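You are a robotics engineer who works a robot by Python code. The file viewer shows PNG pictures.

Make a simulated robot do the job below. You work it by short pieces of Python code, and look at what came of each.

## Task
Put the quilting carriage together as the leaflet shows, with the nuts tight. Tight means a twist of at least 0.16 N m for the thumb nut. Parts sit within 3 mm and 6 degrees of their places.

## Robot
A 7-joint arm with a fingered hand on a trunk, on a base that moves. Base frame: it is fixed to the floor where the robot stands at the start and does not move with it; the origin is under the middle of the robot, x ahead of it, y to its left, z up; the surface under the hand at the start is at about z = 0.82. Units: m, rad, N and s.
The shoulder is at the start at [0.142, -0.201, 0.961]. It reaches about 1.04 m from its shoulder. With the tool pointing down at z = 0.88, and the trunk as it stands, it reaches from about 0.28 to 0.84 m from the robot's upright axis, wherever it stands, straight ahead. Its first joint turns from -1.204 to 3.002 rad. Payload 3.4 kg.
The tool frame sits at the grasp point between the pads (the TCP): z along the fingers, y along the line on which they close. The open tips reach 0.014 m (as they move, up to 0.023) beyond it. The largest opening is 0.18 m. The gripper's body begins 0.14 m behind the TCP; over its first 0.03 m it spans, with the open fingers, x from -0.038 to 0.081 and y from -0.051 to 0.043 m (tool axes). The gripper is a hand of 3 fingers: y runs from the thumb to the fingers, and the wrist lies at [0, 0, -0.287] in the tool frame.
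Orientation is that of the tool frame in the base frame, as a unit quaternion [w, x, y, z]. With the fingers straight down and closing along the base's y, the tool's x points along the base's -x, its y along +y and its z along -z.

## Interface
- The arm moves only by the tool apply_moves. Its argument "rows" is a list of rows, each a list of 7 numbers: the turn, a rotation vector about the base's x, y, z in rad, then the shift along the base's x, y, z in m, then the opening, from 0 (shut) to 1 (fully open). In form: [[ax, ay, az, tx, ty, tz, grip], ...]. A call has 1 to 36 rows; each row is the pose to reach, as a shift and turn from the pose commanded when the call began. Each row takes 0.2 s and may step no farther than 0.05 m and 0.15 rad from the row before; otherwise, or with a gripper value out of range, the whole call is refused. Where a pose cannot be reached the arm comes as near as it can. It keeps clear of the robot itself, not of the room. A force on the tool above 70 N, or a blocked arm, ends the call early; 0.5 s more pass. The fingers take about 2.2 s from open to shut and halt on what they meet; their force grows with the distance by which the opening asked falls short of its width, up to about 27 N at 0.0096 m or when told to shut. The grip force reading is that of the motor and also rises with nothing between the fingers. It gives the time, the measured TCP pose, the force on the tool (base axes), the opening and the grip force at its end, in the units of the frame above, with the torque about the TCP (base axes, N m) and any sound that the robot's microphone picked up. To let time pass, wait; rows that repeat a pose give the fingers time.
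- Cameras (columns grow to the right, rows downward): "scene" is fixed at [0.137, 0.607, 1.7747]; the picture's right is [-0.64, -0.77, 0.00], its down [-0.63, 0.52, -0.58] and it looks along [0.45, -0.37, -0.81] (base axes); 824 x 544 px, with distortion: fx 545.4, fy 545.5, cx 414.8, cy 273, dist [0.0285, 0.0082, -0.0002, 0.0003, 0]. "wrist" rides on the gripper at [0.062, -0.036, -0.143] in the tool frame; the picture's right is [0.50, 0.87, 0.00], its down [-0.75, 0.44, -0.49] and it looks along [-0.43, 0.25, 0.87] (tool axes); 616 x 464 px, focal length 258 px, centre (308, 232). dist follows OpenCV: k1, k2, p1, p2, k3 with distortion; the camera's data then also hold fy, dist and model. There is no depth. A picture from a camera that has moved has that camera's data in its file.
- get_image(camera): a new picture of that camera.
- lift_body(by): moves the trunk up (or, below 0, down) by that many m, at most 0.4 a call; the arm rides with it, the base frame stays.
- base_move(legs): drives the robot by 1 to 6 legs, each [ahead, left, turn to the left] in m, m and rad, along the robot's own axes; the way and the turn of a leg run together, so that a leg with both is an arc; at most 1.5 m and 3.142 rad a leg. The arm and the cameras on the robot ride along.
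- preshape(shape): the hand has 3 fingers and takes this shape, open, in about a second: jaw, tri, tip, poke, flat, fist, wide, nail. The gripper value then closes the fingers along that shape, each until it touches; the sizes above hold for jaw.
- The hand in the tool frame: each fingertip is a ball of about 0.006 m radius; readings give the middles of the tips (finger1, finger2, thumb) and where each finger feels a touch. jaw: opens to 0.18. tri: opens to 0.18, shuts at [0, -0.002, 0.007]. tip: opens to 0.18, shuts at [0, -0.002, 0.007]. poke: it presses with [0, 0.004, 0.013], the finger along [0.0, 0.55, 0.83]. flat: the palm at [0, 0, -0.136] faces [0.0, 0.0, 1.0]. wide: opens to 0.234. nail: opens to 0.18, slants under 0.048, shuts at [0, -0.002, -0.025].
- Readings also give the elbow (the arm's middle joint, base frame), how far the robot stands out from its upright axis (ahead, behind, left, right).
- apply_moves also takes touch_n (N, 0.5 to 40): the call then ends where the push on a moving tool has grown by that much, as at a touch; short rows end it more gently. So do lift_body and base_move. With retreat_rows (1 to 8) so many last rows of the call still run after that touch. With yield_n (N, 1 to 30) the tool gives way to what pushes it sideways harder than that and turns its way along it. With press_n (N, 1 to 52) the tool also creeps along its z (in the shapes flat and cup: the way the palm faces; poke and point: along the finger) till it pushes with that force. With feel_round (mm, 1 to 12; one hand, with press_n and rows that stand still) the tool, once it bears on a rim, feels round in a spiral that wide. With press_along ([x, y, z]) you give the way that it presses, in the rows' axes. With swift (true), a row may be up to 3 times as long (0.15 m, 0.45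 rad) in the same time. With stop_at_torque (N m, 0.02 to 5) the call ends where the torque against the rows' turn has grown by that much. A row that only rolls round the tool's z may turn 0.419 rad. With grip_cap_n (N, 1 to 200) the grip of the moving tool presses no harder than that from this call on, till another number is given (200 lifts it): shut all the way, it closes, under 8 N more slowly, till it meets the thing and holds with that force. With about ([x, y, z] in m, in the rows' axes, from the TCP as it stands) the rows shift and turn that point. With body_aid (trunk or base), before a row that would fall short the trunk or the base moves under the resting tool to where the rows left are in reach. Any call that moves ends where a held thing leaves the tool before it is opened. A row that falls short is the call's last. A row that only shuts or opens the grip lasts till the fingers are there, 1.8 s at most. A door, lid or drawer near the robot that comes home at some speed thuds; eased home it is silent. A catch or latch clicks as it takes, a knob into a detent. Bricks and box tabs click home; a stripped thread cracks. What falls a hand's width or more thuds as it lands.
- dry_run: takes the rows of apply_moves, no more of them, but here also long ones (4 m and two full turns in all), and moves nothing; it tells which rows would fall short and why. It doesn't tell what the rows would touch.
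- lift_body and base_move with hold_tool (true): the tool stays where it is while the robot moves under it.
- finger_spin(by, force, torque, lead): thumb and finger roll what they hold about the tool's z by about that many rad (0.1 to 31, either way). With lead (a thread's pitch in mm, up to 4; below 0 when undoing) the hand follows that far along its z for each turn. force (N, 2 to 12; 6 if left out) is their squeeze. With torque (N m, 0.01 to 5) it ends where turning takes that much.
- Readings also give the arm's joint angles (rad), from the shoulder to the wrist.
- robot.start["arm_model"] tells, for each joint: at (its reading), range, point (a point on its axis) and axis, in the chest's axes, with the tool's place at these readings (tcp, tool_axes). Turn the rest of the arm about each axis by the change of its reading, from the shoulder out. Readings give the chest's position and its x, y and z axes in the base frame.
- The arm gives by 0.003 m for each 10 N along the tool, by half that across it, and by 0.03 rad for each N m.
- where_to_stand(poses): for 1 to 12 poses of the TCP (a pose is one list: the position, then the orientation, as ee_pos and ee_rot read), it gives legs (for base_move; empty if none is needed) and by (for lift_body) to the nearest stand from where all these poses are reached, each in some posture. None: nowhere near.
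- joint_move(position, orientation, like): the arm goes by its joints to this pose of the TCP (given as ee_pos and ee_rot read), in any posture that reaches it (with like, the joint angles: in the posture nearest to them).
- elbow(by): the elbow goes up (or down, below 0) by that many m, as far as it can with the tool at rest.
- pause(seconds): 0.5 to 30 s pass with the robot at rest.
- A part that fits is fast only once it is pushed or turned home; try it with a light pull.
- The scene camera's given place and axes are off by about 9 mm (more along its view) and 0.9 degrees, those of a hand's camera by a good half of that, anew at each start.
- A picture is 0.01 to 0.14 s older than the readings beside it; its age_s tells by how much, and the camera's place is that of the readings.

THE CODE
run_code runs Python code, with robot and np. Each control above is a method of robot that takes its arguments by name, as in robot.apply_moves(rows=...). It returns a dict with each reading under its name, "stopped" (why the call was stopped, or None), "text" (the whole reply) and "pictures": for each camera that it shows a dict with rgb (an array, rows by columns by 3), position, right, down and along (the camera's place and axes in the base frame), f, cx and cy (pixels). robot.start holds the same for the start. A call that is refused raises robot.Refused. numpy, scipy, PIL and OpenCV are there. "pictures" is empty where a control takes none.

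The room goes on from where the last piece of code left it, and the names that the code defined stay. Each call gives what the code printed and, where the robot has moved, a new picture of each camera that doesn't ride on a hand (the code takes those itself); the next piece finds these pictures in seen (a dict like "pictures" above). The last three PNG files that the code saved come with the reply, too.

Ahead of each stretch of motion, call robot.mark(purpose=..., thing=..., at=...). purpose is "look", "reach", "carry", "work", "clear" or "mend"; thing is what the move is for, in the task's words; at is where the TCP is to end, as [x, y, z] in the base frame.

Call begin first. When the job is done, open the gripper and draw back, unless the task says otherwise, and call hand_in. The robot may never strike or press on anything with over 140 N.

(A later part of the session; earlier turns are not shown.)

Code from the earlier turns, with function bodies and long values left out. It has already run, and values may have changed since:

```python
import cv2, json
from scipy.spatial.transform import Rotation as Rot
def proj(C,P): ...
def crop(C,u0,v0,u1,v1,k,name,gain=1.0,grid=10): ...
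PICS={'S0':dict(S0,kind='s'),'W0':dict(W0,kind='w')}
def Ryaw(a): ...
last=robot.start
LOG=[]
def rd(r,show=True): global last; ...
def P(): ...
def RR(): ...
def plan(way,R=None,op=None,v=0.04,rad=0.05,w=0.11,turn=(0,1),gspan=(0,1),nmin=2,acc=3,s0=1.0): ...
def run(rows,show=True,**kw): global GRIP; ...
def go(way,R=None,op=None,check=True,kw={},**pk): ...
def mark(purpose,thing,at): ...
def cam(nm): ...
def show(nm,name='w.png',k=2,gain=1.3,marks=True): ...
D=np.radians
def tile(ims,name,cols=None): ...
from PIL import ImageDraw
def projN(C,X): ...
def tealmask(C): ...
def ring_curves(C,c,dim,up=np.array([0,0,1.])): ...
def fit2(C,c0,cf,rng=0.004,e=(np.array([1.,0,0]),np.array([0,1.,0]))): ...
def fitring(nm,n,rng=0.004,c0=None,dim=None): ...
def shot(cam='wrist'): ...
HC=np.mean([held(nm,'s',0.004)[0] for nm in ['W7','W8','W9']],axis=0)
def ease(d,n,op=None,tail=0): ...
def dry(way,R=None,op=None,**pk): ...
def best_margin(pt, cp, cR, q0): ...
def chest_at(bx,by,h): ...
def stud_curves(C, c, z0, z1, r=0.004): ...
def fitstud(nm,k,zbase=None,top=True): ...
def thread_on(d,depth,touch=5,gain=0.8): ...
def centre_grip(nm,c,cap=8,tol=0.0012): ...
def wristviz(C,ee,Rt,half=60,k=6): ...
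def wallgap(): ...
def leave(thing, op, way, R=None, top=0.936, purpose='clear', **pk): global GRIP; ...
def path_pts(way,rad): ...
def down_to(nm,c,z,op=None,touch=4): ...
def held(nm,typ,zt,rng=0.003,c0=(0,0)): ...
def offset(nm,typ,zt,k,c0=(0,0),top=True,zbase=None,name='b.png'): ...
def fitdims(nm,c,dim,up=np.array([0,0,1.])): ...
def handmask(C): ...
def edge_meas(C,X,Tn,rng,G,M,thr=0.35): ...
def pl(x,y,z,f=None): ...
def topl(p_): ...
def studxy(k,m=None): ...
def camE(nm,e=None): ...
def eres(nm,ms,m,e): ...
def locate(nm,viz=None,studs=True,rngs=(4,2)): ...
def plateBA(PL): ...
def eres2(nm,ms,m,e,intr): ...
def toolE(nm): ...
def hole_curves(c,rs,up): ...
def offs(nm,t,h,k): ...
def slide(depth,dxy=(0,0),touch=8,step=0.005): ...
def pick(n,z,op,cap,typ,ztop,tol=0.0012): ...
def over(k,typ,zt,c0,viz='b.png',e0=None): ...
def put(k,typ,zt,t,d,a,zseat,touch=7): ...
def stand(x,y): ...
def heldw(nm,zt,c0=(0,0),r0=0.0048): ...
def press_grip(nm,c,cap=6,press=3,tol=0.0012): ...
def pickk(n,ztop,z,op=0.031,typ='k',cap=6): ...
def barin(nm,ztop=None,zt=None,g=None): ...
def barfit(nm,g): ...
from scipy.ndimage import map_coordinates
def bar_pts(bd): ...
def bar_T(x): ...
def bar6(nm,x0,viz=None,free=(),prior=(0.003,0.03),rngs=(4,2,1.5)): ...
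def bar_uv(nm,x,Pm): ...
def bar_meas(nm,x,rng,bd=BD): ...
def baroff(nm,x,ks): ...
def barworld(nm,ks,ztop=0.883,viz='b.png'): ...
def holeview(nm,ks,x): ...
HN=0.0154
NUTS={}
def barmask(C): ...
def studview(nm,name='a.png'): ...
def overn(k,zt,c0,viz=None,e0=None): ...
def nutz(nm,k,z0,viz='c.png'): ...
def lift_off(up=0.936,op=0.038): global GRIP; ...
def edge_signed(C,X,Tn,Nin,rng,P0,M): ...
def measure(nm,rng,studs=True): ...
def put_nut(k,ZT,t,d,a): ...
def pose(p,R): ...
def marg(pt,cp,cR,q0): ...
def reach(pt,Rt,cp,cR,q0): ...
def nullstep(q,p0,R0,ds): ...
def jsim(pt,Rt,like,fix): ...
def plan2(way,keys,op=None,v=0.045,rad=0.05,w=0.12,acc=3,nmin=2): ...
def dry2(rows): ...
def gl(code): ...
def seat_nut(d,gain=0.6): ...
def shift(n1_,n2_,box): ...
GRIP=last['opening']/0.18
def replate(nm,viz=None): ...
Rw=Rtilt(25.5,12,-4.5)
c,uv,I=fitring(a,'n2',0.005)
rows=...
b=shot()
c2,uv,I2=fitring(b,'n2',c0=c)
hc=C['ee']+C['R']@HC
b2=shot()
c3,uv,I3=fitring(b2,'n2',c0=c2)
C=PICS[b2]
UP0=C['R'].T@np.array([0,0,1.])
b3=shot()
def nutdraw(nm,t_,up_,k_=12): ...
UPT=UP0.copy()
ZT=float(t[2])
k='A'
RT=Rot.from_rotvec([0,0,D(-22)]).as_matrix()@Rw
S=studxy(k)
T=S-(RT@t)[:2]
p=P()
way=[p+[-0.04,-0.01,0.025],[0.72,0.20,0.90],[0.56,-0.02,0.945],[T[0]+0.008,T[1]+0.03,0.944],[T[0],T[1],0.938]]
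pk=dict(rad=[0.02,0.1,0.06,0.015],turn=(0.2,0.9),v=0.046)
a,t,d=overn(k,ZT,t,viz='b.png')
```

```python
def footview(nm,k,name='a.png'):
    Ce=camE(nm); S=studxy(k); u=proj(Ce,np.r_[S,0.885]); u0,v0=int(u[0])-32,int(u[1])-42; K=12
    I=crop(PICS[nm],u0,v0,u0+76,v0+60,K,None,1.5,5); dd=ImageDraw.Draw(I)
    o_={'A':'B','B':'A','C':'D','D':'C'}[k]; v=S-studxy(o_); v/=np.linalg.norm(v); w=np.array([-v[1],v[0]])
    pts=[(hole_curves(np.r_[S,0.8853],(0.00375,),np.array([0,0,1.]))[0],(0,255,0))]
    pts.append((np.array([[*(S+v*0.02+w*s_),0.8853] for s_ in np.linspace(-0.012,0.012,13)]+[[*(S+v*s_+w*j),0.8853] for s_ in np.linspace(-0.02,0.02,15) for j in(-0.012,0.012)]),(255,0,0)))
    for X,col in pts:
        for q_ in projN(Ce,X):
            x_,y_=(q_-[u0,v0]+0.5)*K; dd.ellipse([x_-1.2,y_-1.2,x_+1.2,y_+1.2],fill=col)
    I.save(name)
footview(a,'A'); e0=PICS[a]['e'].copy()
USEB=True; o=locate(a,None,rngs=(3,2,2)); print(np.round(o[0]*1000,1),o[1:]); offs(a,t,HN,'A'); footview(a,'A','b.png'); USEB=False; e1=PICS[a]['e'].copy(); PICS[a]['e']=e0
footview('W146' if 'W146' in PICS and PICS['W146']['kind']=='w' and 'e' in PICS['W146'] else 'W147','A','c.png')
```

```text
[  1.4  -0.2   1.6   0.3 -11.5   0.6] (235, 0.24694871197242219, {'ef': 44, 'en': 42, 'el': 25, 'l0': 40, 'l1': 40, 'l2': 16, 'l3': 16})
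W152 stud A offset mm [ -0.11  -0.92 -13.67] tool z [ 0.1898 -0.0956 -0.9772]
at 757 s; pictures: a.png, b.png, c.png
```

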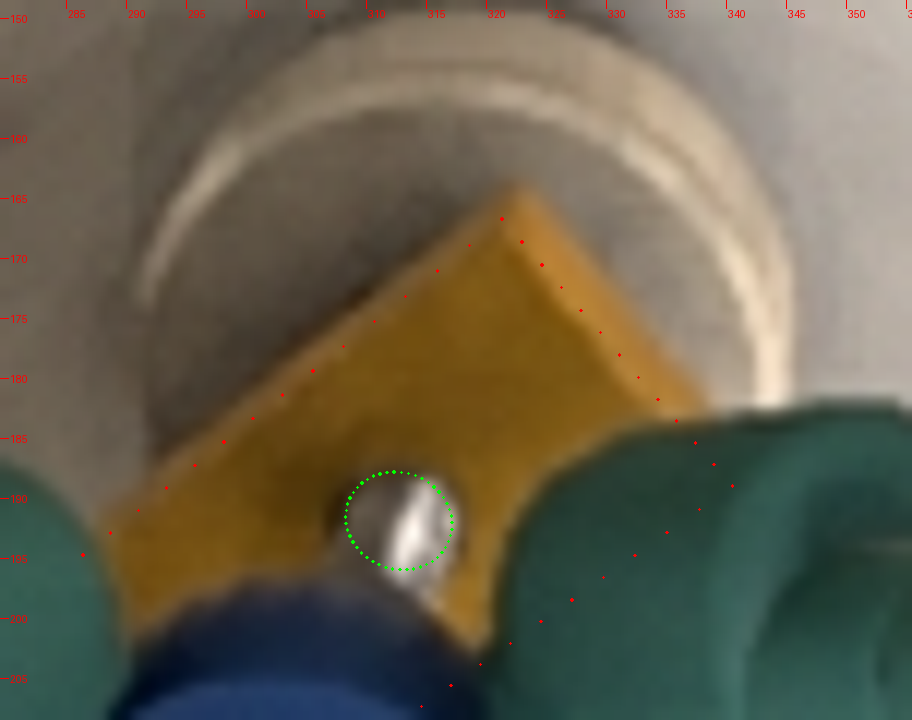

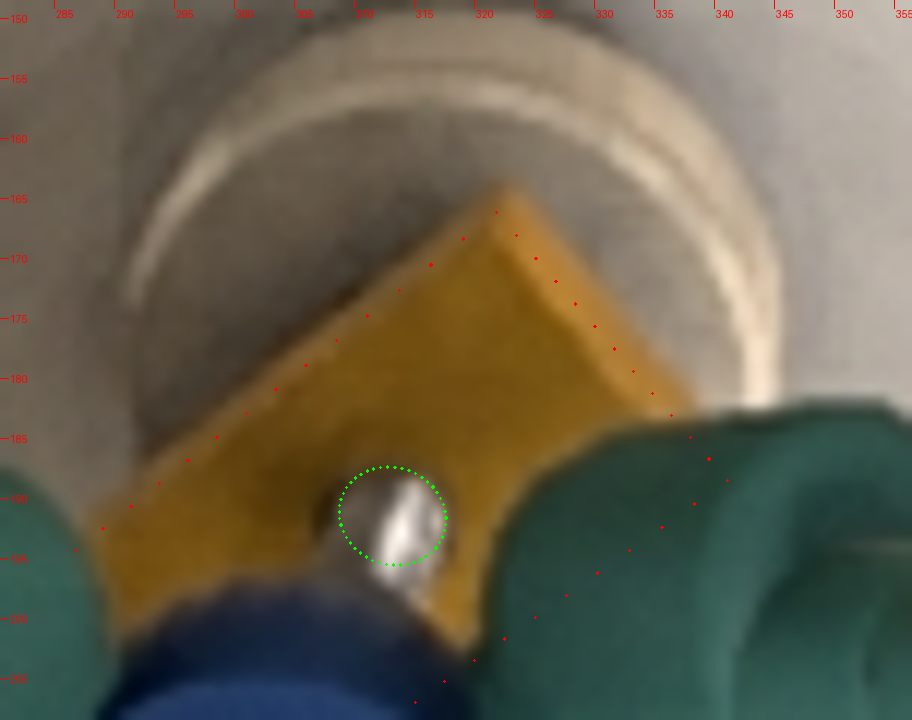

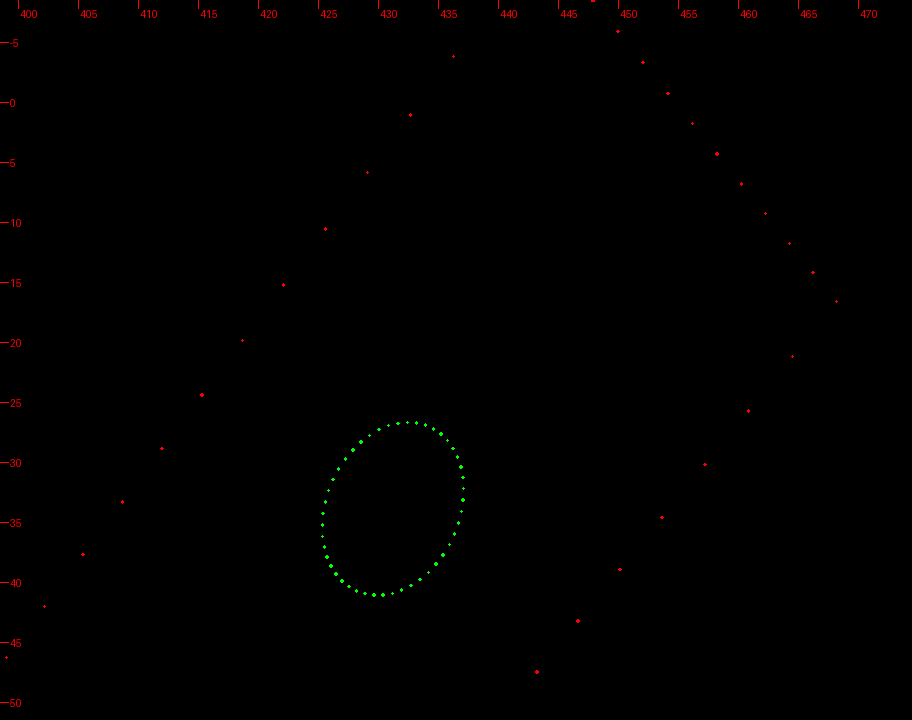

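```python
run(ease([d[0]*0.6,d[1]*0.6,d[2]+0.003],2))
a,t,d=overn(k,ZT,t,e0=PICS[a]['e'])
if np.linalg.norm(d[:2])<0.0015:
    seat_nut(d); a,t,d=overn(k,ZT,t,e0=PICS[a]['e'])
nutdraw(a,t,UPT).save('c.png')
```

```text
t 757.6 p [0.5095, -0.1454, 0.9243] yaw 4.3 z [ 0.186 -0.087 -0.979] F [0.9, 0.9, -0.1] T [0.01, -0.01, 0.02] open 0.0268 gf 6.1 stop None
   tips [[0.016, 0.0103, 0.0072], [-0.0163, 0.0102, 0.007], [-0.0001, -0.0179, 0.0068]] q [1.724, 1.759, -1.398, 1.47, -1.634, 1.56, 1.206]
   > touch: [[0.0124, 0.0082, 0.0074], [-0.0112, 0.0077, 0.0073], [0.001, -0.0142, 0.0058]]
   > joints allow a turn about the tool's z of: [1.745, -4.189]
[ 1.1 -0.   0.7 -1.3 -9.1 -0.6] (189, 0.12798448621304104, {'ef': 39, 'el': 27, 'l0': 40, 'l1': 40, 'l2': 15, 'l3': 16})
W153 held top centre, tool [-1.84  0.92  2.81] px [303.3 222.1]
W153 stud A offset mm [ 0.   -0.47 -4.  ] tool z [ 0.1914 -0.095  -0.9769]
t 759.3 p [0.5099, -0.1441, 0.9096] yaw 4.3 z [ 0.188 -0.087 -0.978] F [1.0, 1.3, 2.5] T [0.01, 0.03, 0.02] open 0.0271 gf 5.8 stop None
   tips [[0.0163, 0.0091, 0.0063], [-0.0163, 0.0102, 0.007], [-0.0001, -0.0179, 0.0068]] q [1.703, 1.766, -1.424, 1.475, -1.623, 1.513, 1.206]
   > touch: [[0.0123, 0.008, 0.0065], [-0.0117, 0.008, 0.0063], [-0.001, -0.0132, 0.006]]
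   > joints allow a turn about the tool's z of: [1.745, -4.189]
[ 1.9  0.3  0.2 -1.3 -7.9 -2.3] (164, 0.12705705488476265, {'ef': 32, 'el': 28, 'l0': 40, 'l1': 37, 'l2': 11, 'l3': 16})
W154 held top centre, tool [-2.26  1.08  2.81] px [303.2 222.7]
W154 stud A offset mm [-0.21 -0.51 11.31] tool z [ 0.1912 -0.0941 -0.977 ]
at 759 s; pictures: scene, a.png, c.png
```

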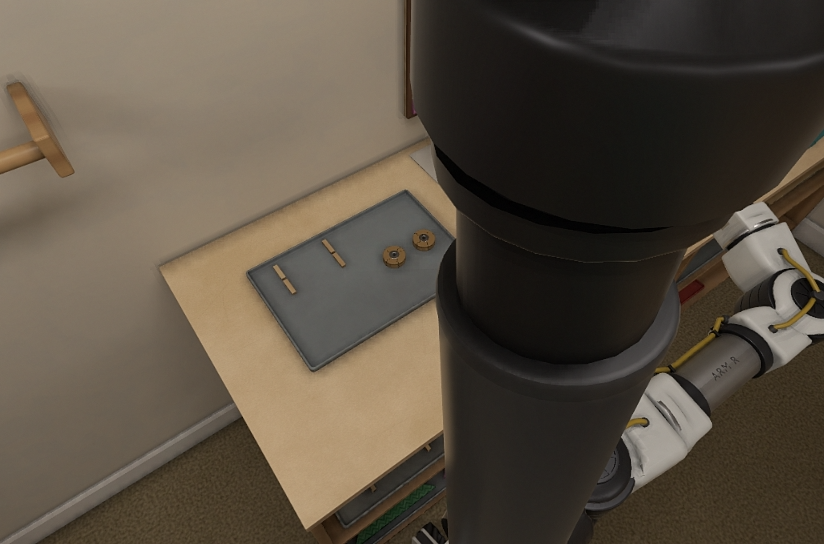

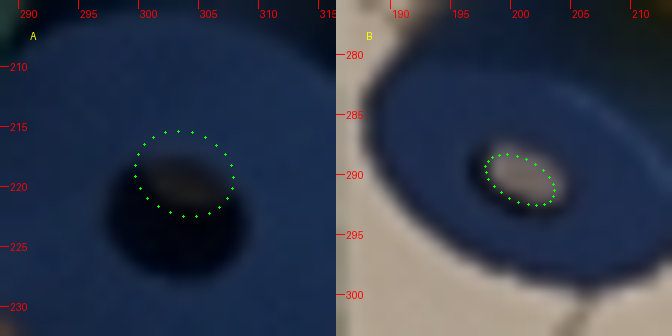

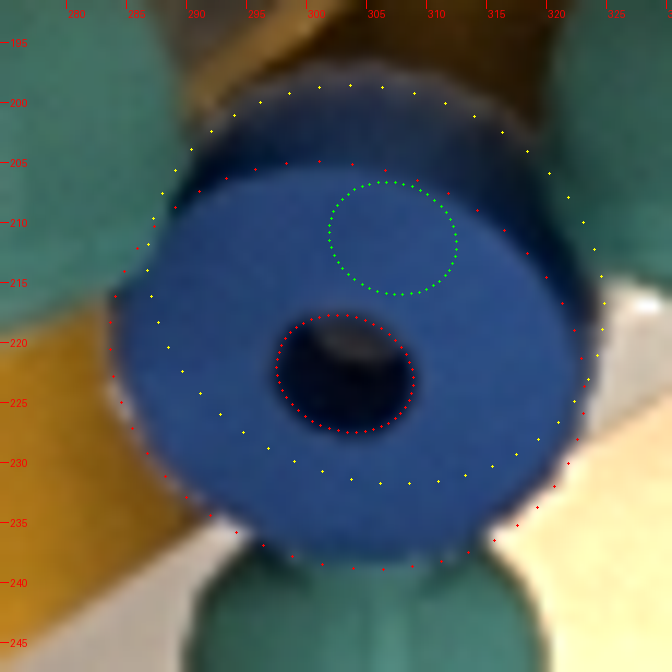

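```python
ee,Rt=toolE(a); Ru=Ryaw(D(4.3)); S=studxy('A'); tg=np.r_[S-(Ru@HC)[:2],0.9112]; sh=tg-ee; rv=Rot.from_matrix(Ru@RR().T).as_rotvec(); print(sh,rv)
g=0.037/0.18
rows=[[0,0,0,0,0,0,g]]+[[*map(float,rv*u),*map(float,sh*u),g] for u in(0.3,0.7,1.0)]
assert robot.dry_run(rows=rows)['text'].startswith('every')
mark('work','thumb nut',[S[0],S[1],0.904])
run(rows); UPT=np.array([0,0,-1.])
b=shot(); t_,I=held(b,'n',0.004); print(last['elbow'])
assert np.linalg.norm((t_-HC)[:2])<0.003
r=rd(robot.finger_spin(by=31,torque=0.24,lead=0.5)); GRIP=last['opening']/0.18; print(last['elbow'])
a=shot(); show(a,'w.png',marks=False); crop(PICS[a],274,190,334,250,12,'c.png',1.8,5)
```

```text
[ 0.0019 -0.0004  0.0023] [0.0871 0.1897 0.0086]
t 761.4 p [0.511, -0.1463, 0.9119] yaw 3.9 z [-0.004 -0.002 -1.   ] F [0.6, 0.6, -0.6] T [0.03, -0.02, -0.03] open 0.0378 gf 0.1 stop None
   tips [[0.0217, 0.0121, 0.0071], [-0.0208, 0.0118, 0.0066], [-0.0001, -0.0254, 0.0065]] q [1.688, 1.604, -1.379, 1.251, -1.639, 1.74, 1.138]
   > joints allow a turn about the tool's z of: [1.745, -4.014]
W155 held top centre, tool [-0.92  1.88  4.  ] px [305.2 220.9]
[0.171, -0.0429, 1.1488]
t 822.0 p [0.5092, -0.1439, 0.9068] yaw -76.0 z [-0.007 -0.002 -1.   ] F [-0.3, 0.1, 0.3] T [0.01, -0.01, 0.03] open 0.0366 gf 0.0 stop None
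   tips [[0.0215, 0.0131, 0.0063], [-0.0225, 0.0123, 0.007], [-0.0001, -0.0254, 0.0065]] q [0.525, 1.703, -0.394, 1.26, -1.466, 1.613, 2.532]
   > mean force: [-0.12, 0.27, -0.05]
   > fingers rolled: 17.104
   > strokes: 6
[0.1667, -0.04, 1.184]
at 822 s; pictures: scene, w.png, c.png
```

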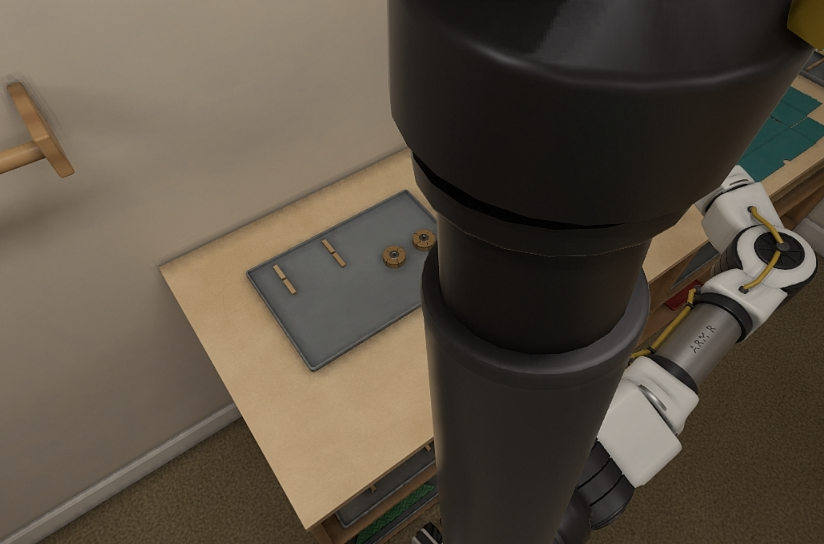

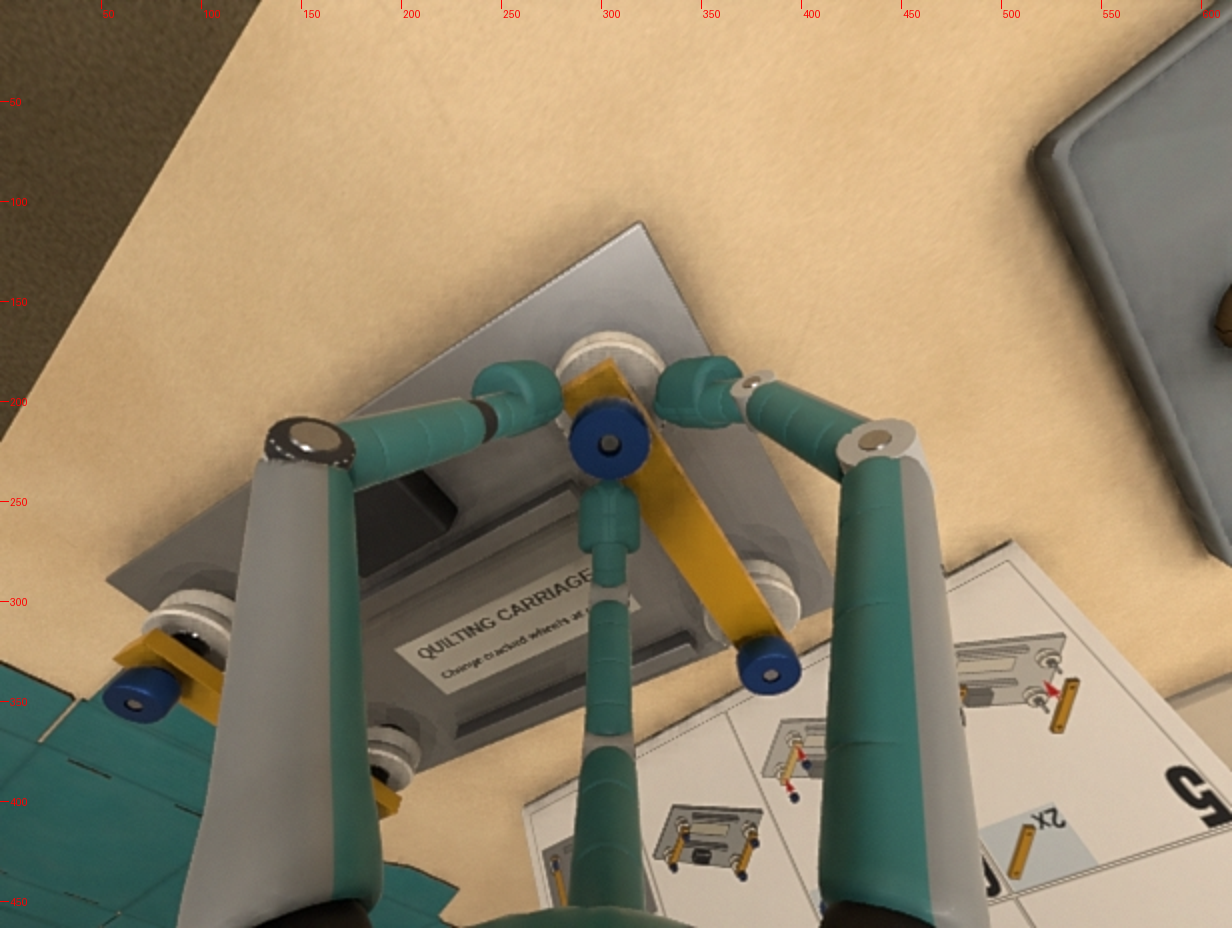

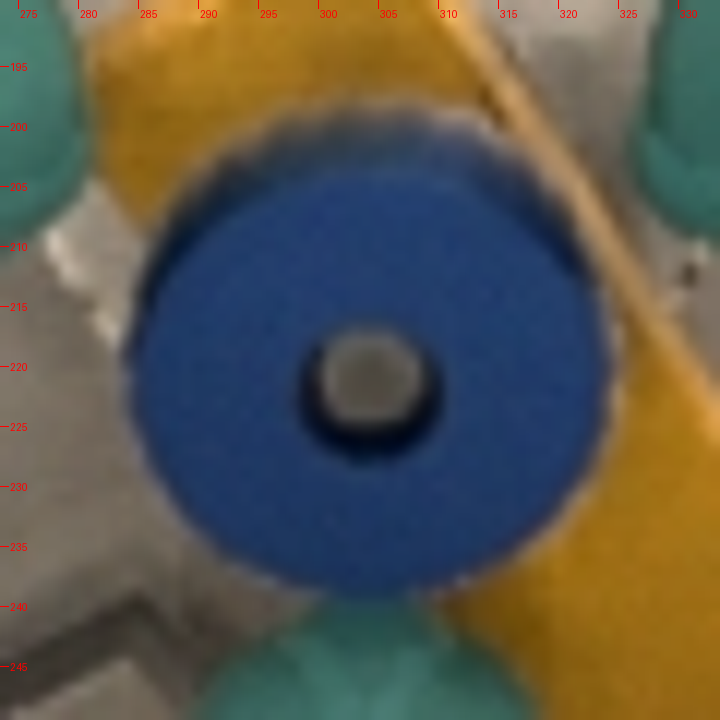

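```python
r=rd(robot.finger_spin(by=16,torque=0.24,lead=0.5)); GRIP=last['opening']/0.18; print(last['elbow'])
a=shot(); show(a,'w.png',marks=False); crop(PICS[a],274,190,334,250,12,'c.png',1.8,5)
```

```text
t 868.8 p [0.512, -0.1449, 0.9006] yaw -33.2 z [-0.012  0.008 -1.   ] F [1.0, 0.4, 0.5] T [-0.02, -0.02, 0.01] open 0.0343 gf 0.0 stop the twist at the wrist rose to the torque asked for
   tips [[0.0215, 0.0093, 0.0068], [-0.0186, 0.0152, 0.0071], [0.0001, -0.0226, 0.0078]] q [0.213, 1.854, -0.344, 1.246, -1.22, 1.438, 1.735]
   > mean force: [-0.52, 0.52, 0.42]
   > fingers rolled: 9.076
   > strokes: 5
   > stopped: the twist at the wrist rose to the torque asked for
[0.1768, -0.028, 1.2383]
at 869 s; pictures: scene, w.png, c.png
```

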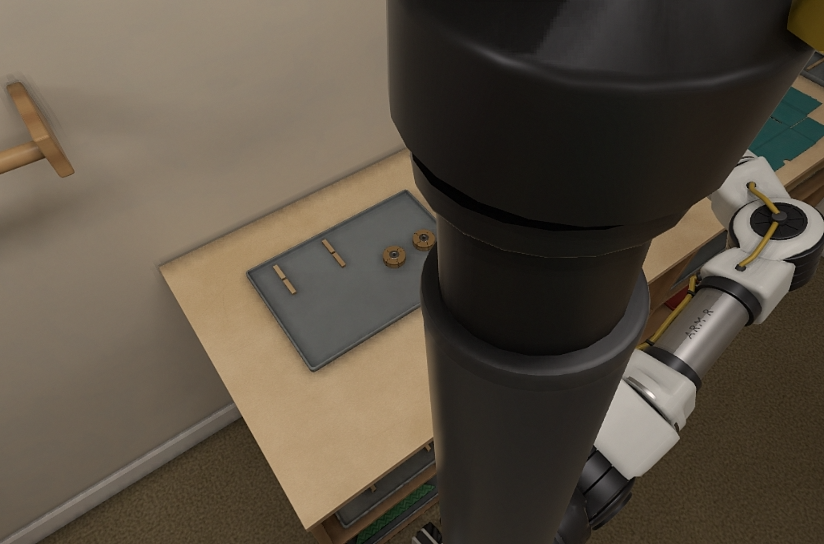

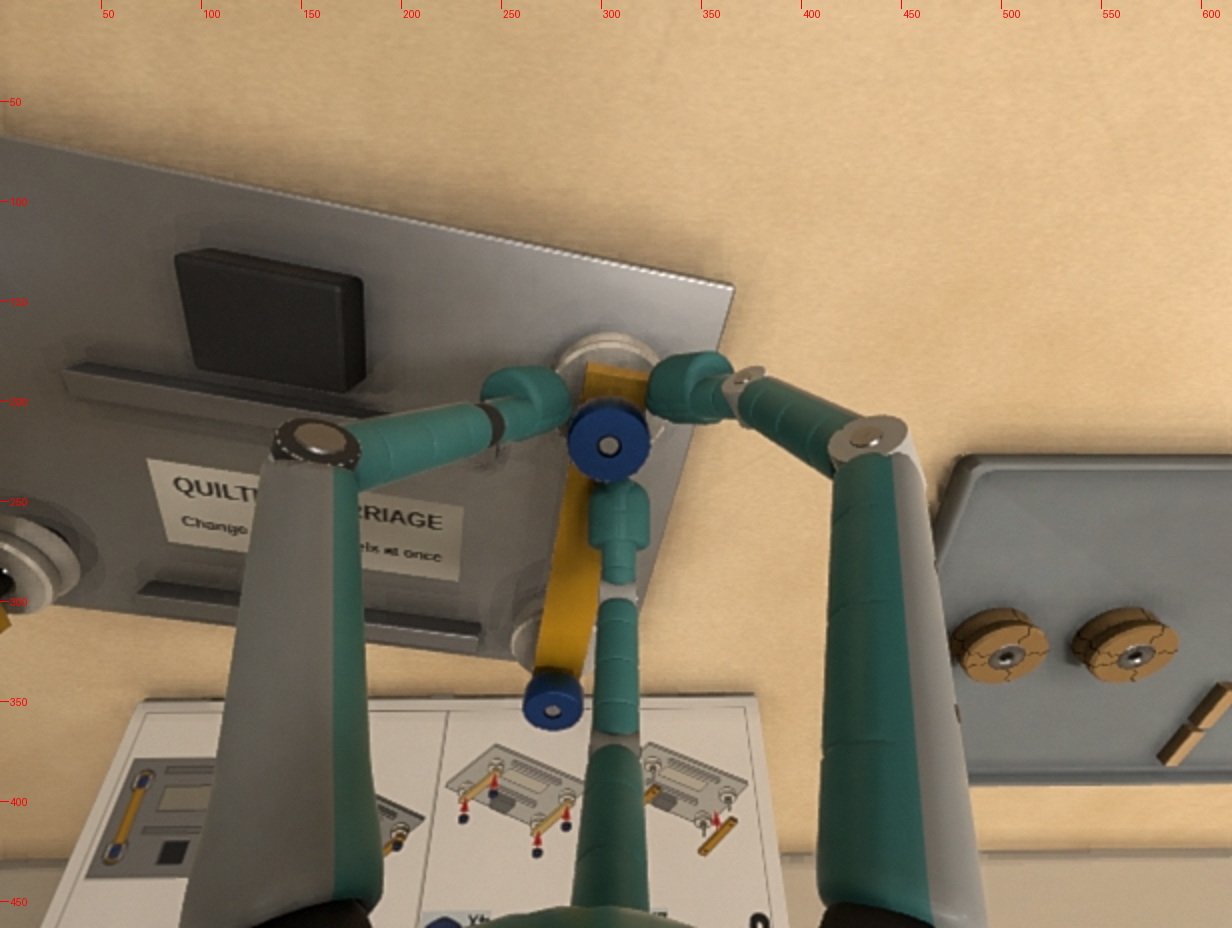

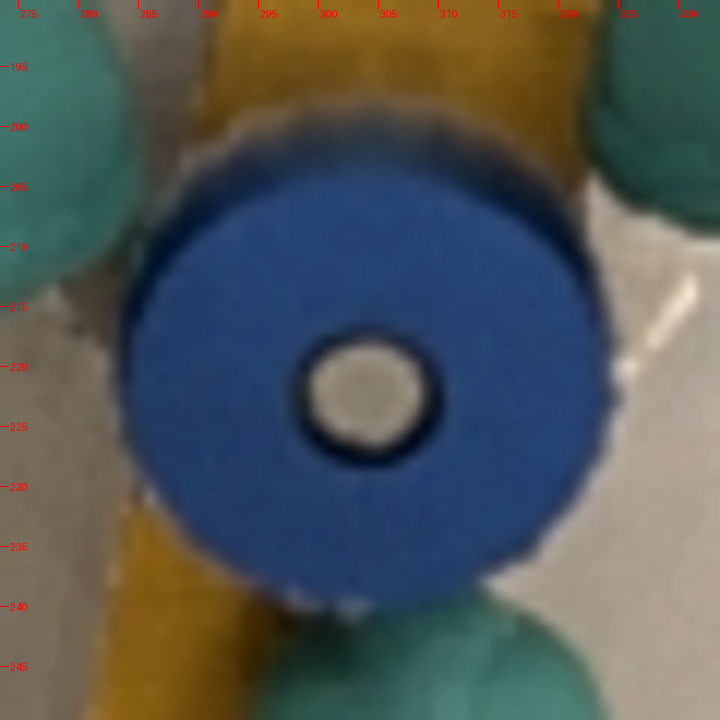

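```python
aA=a
names=[n_ for n_ in PICS if PICS[n_]['kind']=='w'][-40:]
print([(n_,round(float(PICS[n_]['ee_read'][2]),4)) for n_ in names if PICS[n_]['ee_read'][2]<0.9055 and PICS[n_]['ee_read'][2]>0.895])
for n_ in names:
    if 0.895<PICS[n_]['ee_read'][2]<0.9055:
        PICS[n_]['hold']=28
        if 'e' not in PICS[n_]: locate(n_,None,rngs=(4,2,2))
        ee,Rt=toolE(n_); print(n_,'read',PICS[n_]['ee_read'],'cam',np.round(PICS[n_]['ee'][2],4),'fit',np.round(ee[2],4),np.round(Rt[:,2],3))
def knurl(nm,k,viz=None):
    C=camE(nm); im=PICS[nm]['rgb'].astype(float); Bl=(im[...,2]-im[...,0])/(im.sum(2)+30); L=im.mean(2)
    c_=fit2(C,np.r_[studxy(k),0.9027],lambda c:ring_curves(C,c,(0.0139,0.004,0.010)),0.003)
    th=np.radians(np.arange(0,360,0.5)); rr=np.linspace(0.0132,0.0146,8)
    X=c_+rr[:,None,None]*np.stack([np.cos(th),np.sin(th),0*th],1)[None]; uv=projN(C,X.reshape(-1,3)).reshape(8,-1,2)
    sig=map_coordinates(L,[uv[...,1],uv[...,0]],order=3).mean(0); outer=map_coordinates(L,projN(C,c_+0.016*np.stack([np.cos(th),np.sin(th),0*th],1)).T[::-1],order=1)
    from scipy.ndimage import gaussian_filter1d as gf
    hp=sig-gf(sig,12,mode='wrap'); v=c_-C['position']; far=np.cos(th-np.arctan2(v[1],v[0]))>-0.15
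    M=map_coordinates(cv2.dilate(tealmask(PICS[nm]),np.ones((5,5),np.uint8)),[uv[4,:,1],uv[4,:,0]],order=0)==0
    wgt=gf((far&M).astype(float),4,mode='wrap')*np.tanh((gf(outer,8,mode='wrap')-np.median(map_coordinates(L,projN(C,c_+0.009*np.stack([np.cos(th),np.sin(th),0*th],1)).T[::-1],order=1)))/40)
    sp={n:np.sum(hp*wgt*np.exp(-1j*n*th))/np.sum(abs(wgt)) for n in range(16,52)}
    top=sorted(sp,key=lambda n:-abs(sp[n]))[:4]; print(nm,[(n,round(abs(sp[n]),2),round(float(np.angle(sp[n])),2)) for n in top]); return sp
for n_,k_ in[('W122','C'),('W123','C'),('W124','C'),(aA,'A')]: knurl(n_,k_)
```

```text
[('W122', 0.9004), ('W123', 0.9047), ('W136', 0.9026), ('W146', 0.902), ('W157', 0.9006)]
W122 read [ 0.5809 -0.4406  0.9004] cam 0.8997 fit 0.9009 [ 0.003 -0.011 -1.   ]
W123 read [ 0.5803 -0.441   0.9047] cam 0.9044 fit 0.904 [-0.009  0.005 -1.   ]
W136 read [ 0.444  -0.4065  0.9026] cam 0.903 fit 0.9014 [-0.015  0.015 -1.   ]
W146 read [ 0.6457 -0.1805  0.902 ] cam 0.9018 fit 0.9023 [-0.026  0.003 -1.   ]
W157 read [ 0.512  -0.1449  0.9006] cam 0.9001 fit 0.8988 [-0.006  0.001 -1.   ]
W122 [(25, np.float64(1.72), -2.21), (22, np.float64(1.47), -2.53), (27, np.float64(1.31), -0.56), (23, np.float64(1.31), 2.01)]
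W123 [(25, np.float64(1.14), -0.01), (24, np.float64(1.13), -0.15), (22, np.float64(1.11), -3.14), (18, np.float64(0.86), 1.27)]
W124 [(22, np.float64(1.04), 2.8), (25, np.float64(0.94), -0.88), (26, np.float64(0.89), -1.34), (23, np.float64(0.84), 2.24)]
W157 [(24, np.float64(1.67), -1.3), (26, np.float64(1.59), 2.52), (25, np.float64(1.3), -2.52), (28, np.float64(1.22), -0.14)]
at 869 s; pictures: none, as the robot has not moved
```

```python
rv=Rot.from_matrix(Ryaw(D(-33.2))@RR().T).as_rotvec()
mark('work','thumb nut',P()+[0,0,0.005])
run([[*map(float,rv*0.7),0,0,0.0055,GRIP]])
r=rd(robot.finger_spin(by=6,torque=0.24,lead=0.5)); GRIP=last['opening']/0.18; print(last['elbow'])
a=shot(); show(a,'w.png',marks=False); crop(PICS[a],274,190,334,250,12,'c.png',1.8,5)
```

```text
t 869.6 p [0.5114, -0.1448, 0.9069] yaw -33.1 z [-0.002  0.001 -1.   ] F [0.7, -0.1, 0.5] T [0.0, 0.01, -0.02] open 0.0344 gf 0.1 stop None
   tips [[0.0205, 0.0106, 0.0059], [-0.0199, 0.013, 0.0076], [0.0001, -0.0236, 0.0058]] q [0.246, 1.864, -0.37, 1.26, -1.218, 1.431, 1.74]
   > joints allow a turn about the tool's z of: [1.92, -4.712]
t 883.6 p [0.5109, -0.1445, 0.9063] yaw -87.7 z [-0.     0.008 -1.   ] F [-0.1, 0.3, 0.1] T [0.04, 0.01, 0.0] open 0.0361 gf 0.1 stop the twist at the wrist rose to the torque asked for
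   tips [[0.0212, 0.0123, 0.0073], [-0.0198, 0.0116, 0.0063], [0.0001, -0.0236, 0.0058]] q [0.18, 1.937, -0.426, 1.265, -1.096, 1.351, 2.649]
   > mean force: [-0.04, 0.37, 0.48]
   > fingers rolled: 0.681
   > strokes: 2
   > stopped: the twist at the wrist rose to the torque asked for
[0.1772, -0.0216, 1.2614]
at 884 s; pictures: scene, w.png, c.png
```

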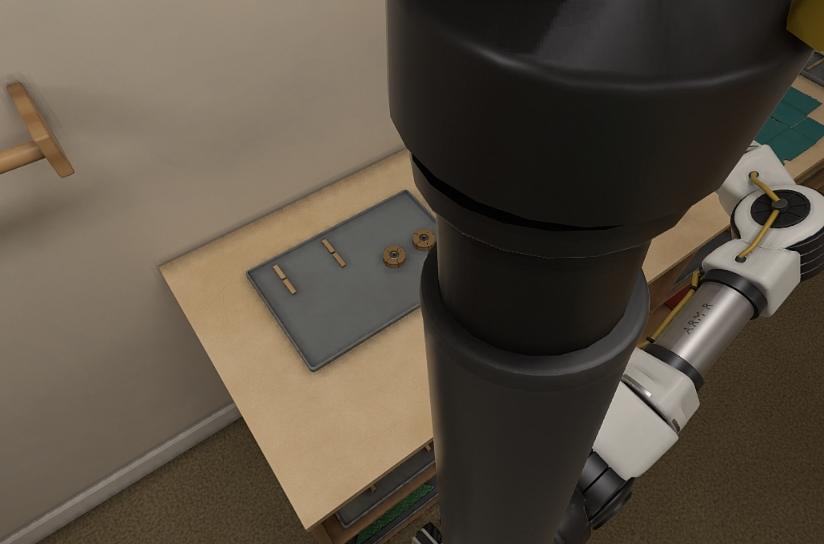

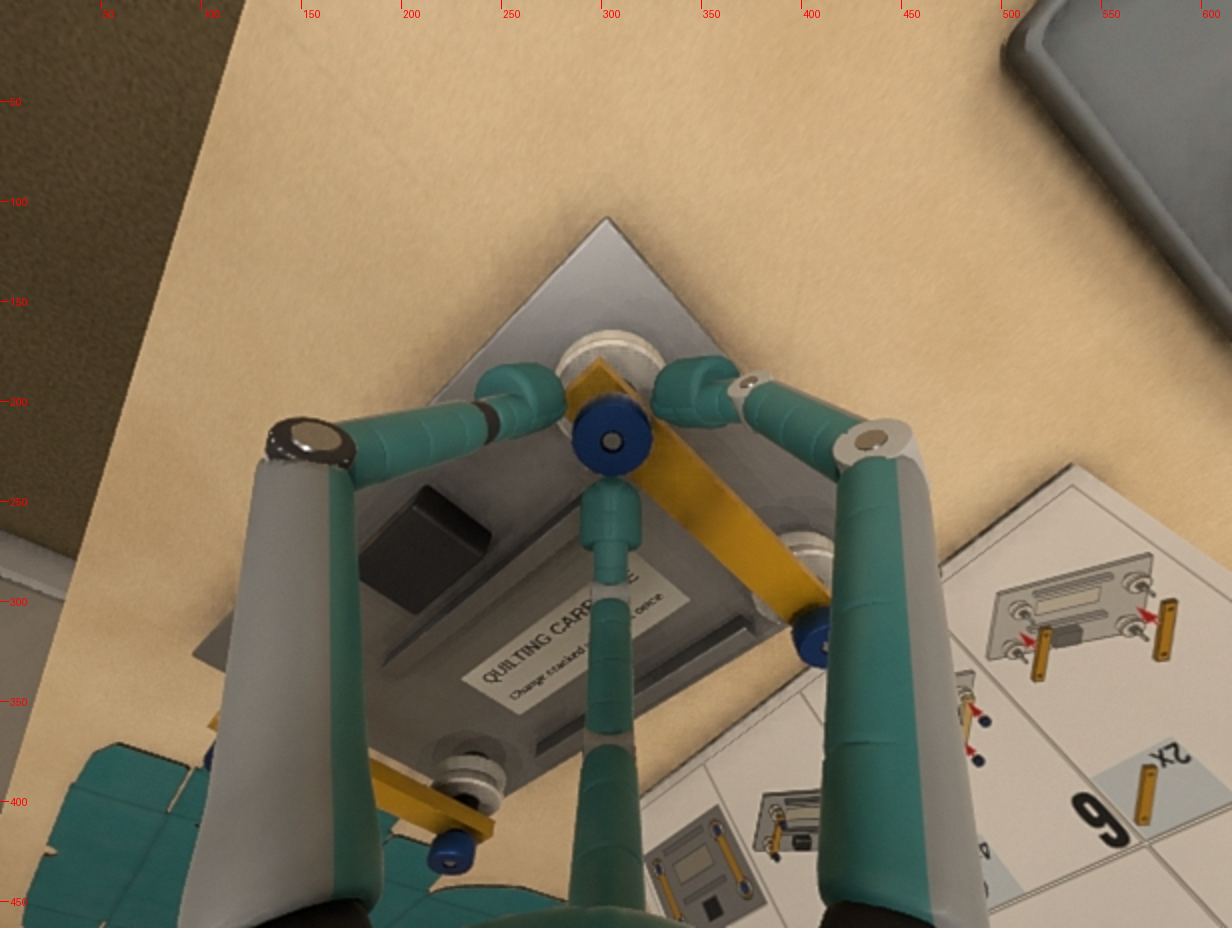

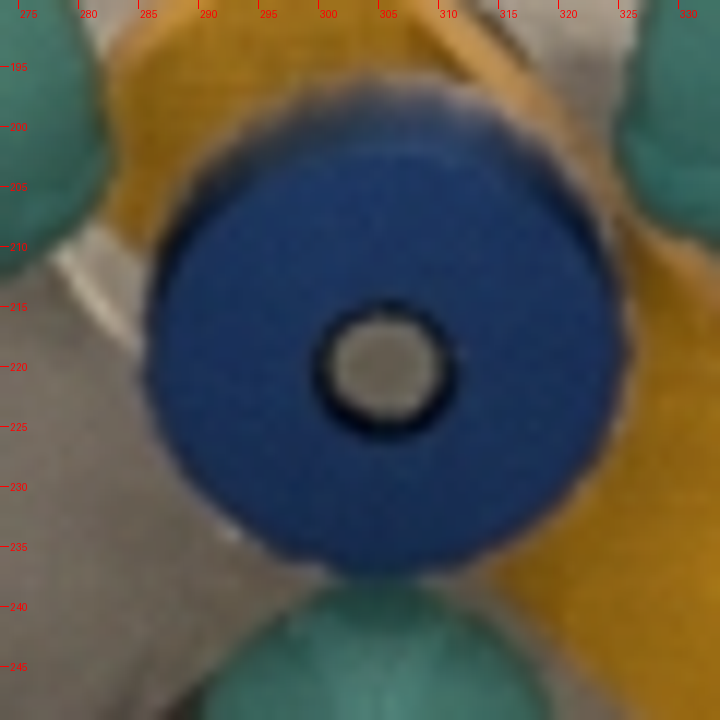

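```python
NUTS['A']=0.9027
p=P(); way=[p+[0,0,0.045],[0.47,-0.12,1.01]]
rows=plan(way,None,0.13,rad=0.02,v=0.025,gspan=(0.0,1.0))
res=dry2(rows); print(res,np.round(np.array(rows)[:4,3:],3)); assert res[1].startswith('every')
mark('clear','quilting carriage',way[-1])
run(rows)
a=shot(); show(a,'w.png',marks=False,gain=1.4)
o=locate(a,None,rngs=(4,2,2)); print(np.round(o[0]*1000,1),o[1:]); studview(a)
```

```text
(7, 'every row is in reach') [[ 0.     0.     0.008  0.235]
 [ 0.     0.     0.024  0.305]
 [-0.004  0.002  0.047  0.409]
 [-0.015  0.009  0.067  0.514]]
t 886.0 p [0.4694, -0.1201, 1.0102] yaw -87.7 z [-0.     0.008 -1.   ] F [0.0, -0.7, -0.2] T [0.01, -0.01, 0.02] open 0.1299 gf 0.0 stop None
   tips [[0.0612, 0.0356, 0.0081], [-0.062, 0.035, 0.0078], [-0.0005, -0.0714, 0.0063]] q [0.412, 2.105, -0.539, 1.374, -1.023, 1.482, 2.655]
   > joints allow a turn about the tool's z of: [0.698, -5.76]
[-0.2 -1.5 -1.6 -2.9  4.6  1.9] (98, 0.1095835315552355, {'ef': 28, 'l0': 12, 'l1': 10, 'l2': 15, 'l3': 15})
at 886 s; pictures: scene, w.png, a.png
```

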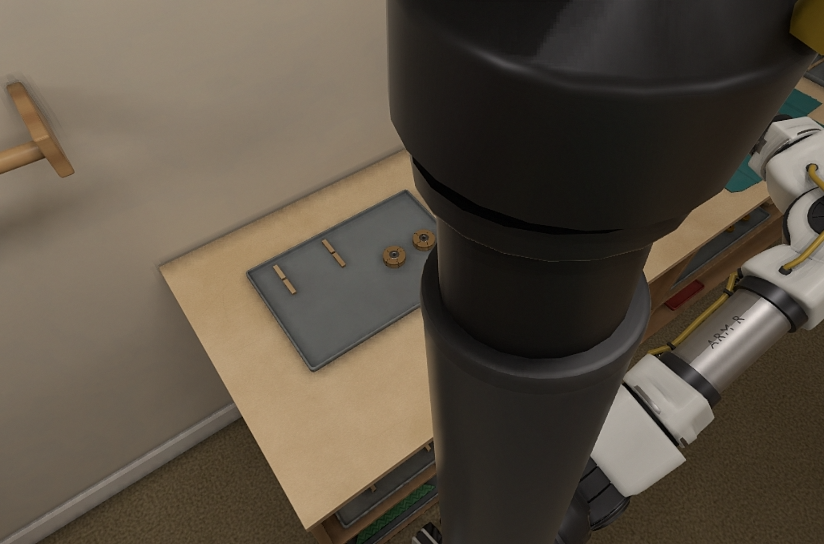

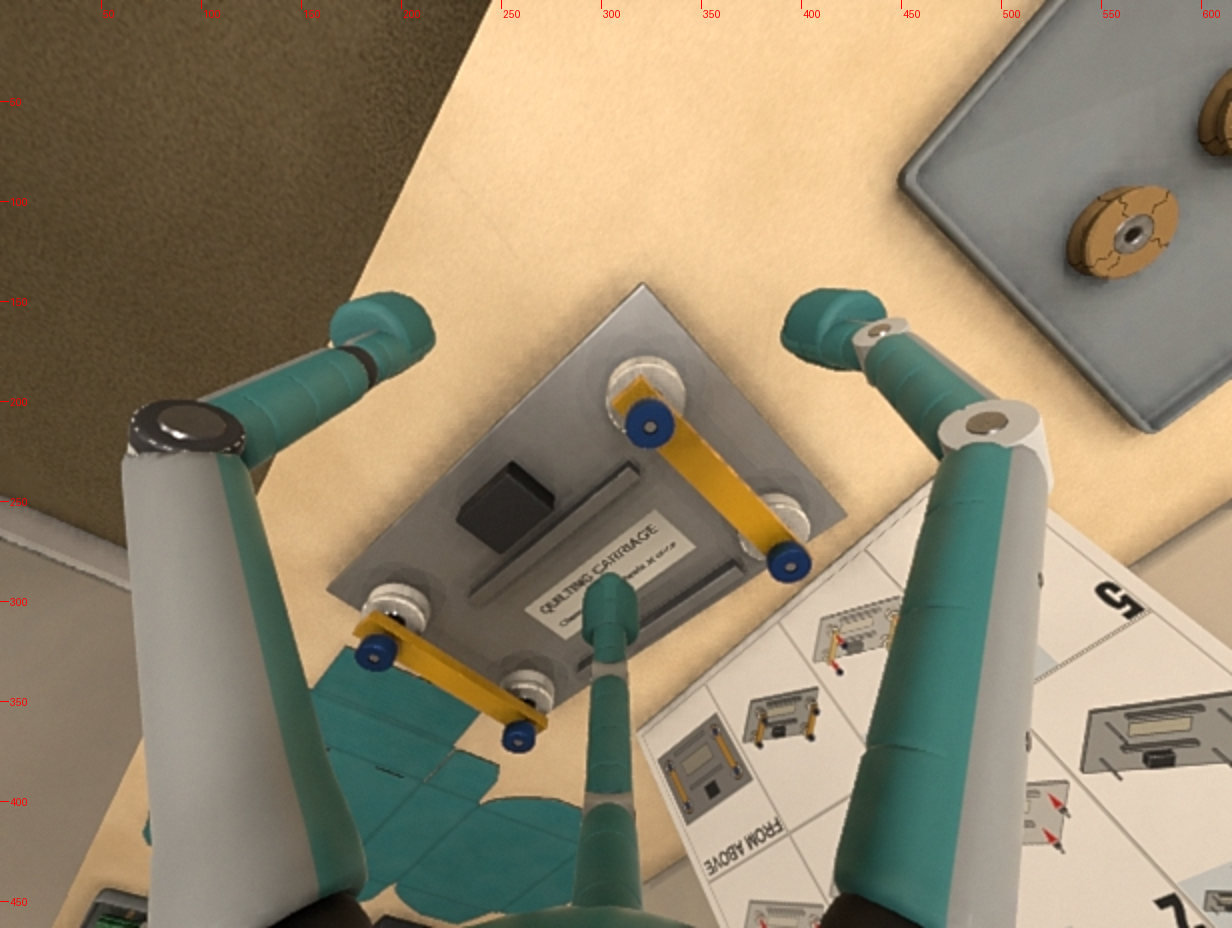

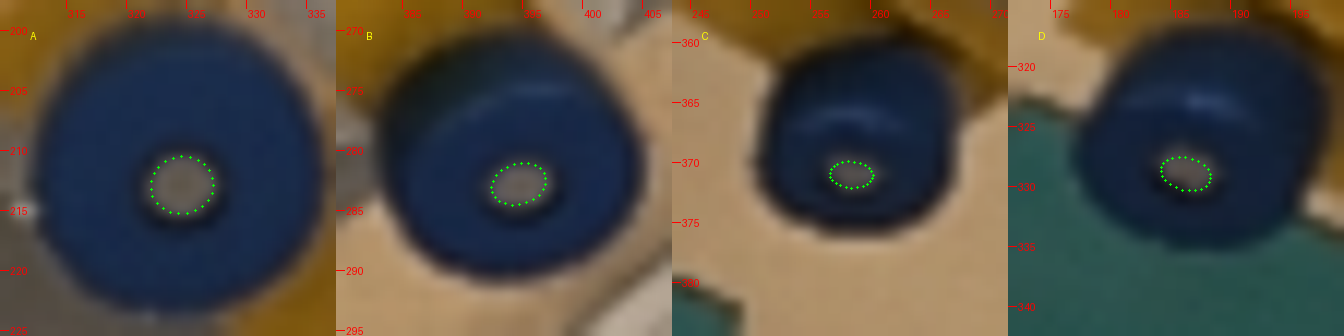

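```python
prev=[n_ for n_ in PICS if PICS[n_]['kind']=='w'][-2]
tile([crop(PICS[prev],200,365,270,445,9,None,1.7,0),crop(PICS[a],165,280,285,385,7,None,1.6,0)],'a.png')
print(last['ee_pos'],last['opening'],last['force'],[l.get('sound') for l in LOG if l.get('sound')])
```

```text
[0.4694, -0.1201, 1.0102] 0.1299 [0.0, -0.7, -0.2] []
at 886 s; pictures: a.png
```

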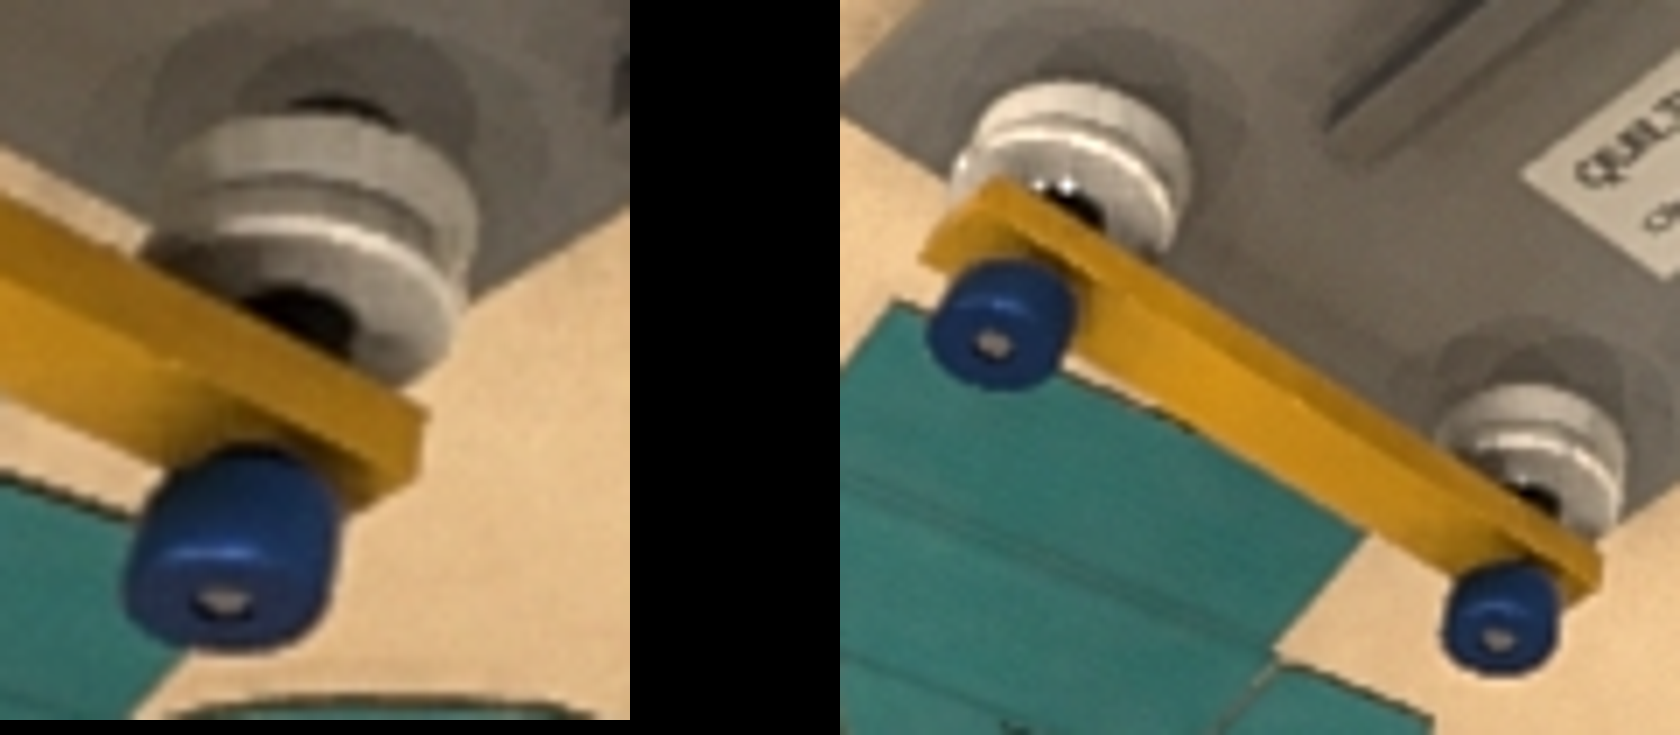

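Request:
hand_in()

```text
Handed in.
```

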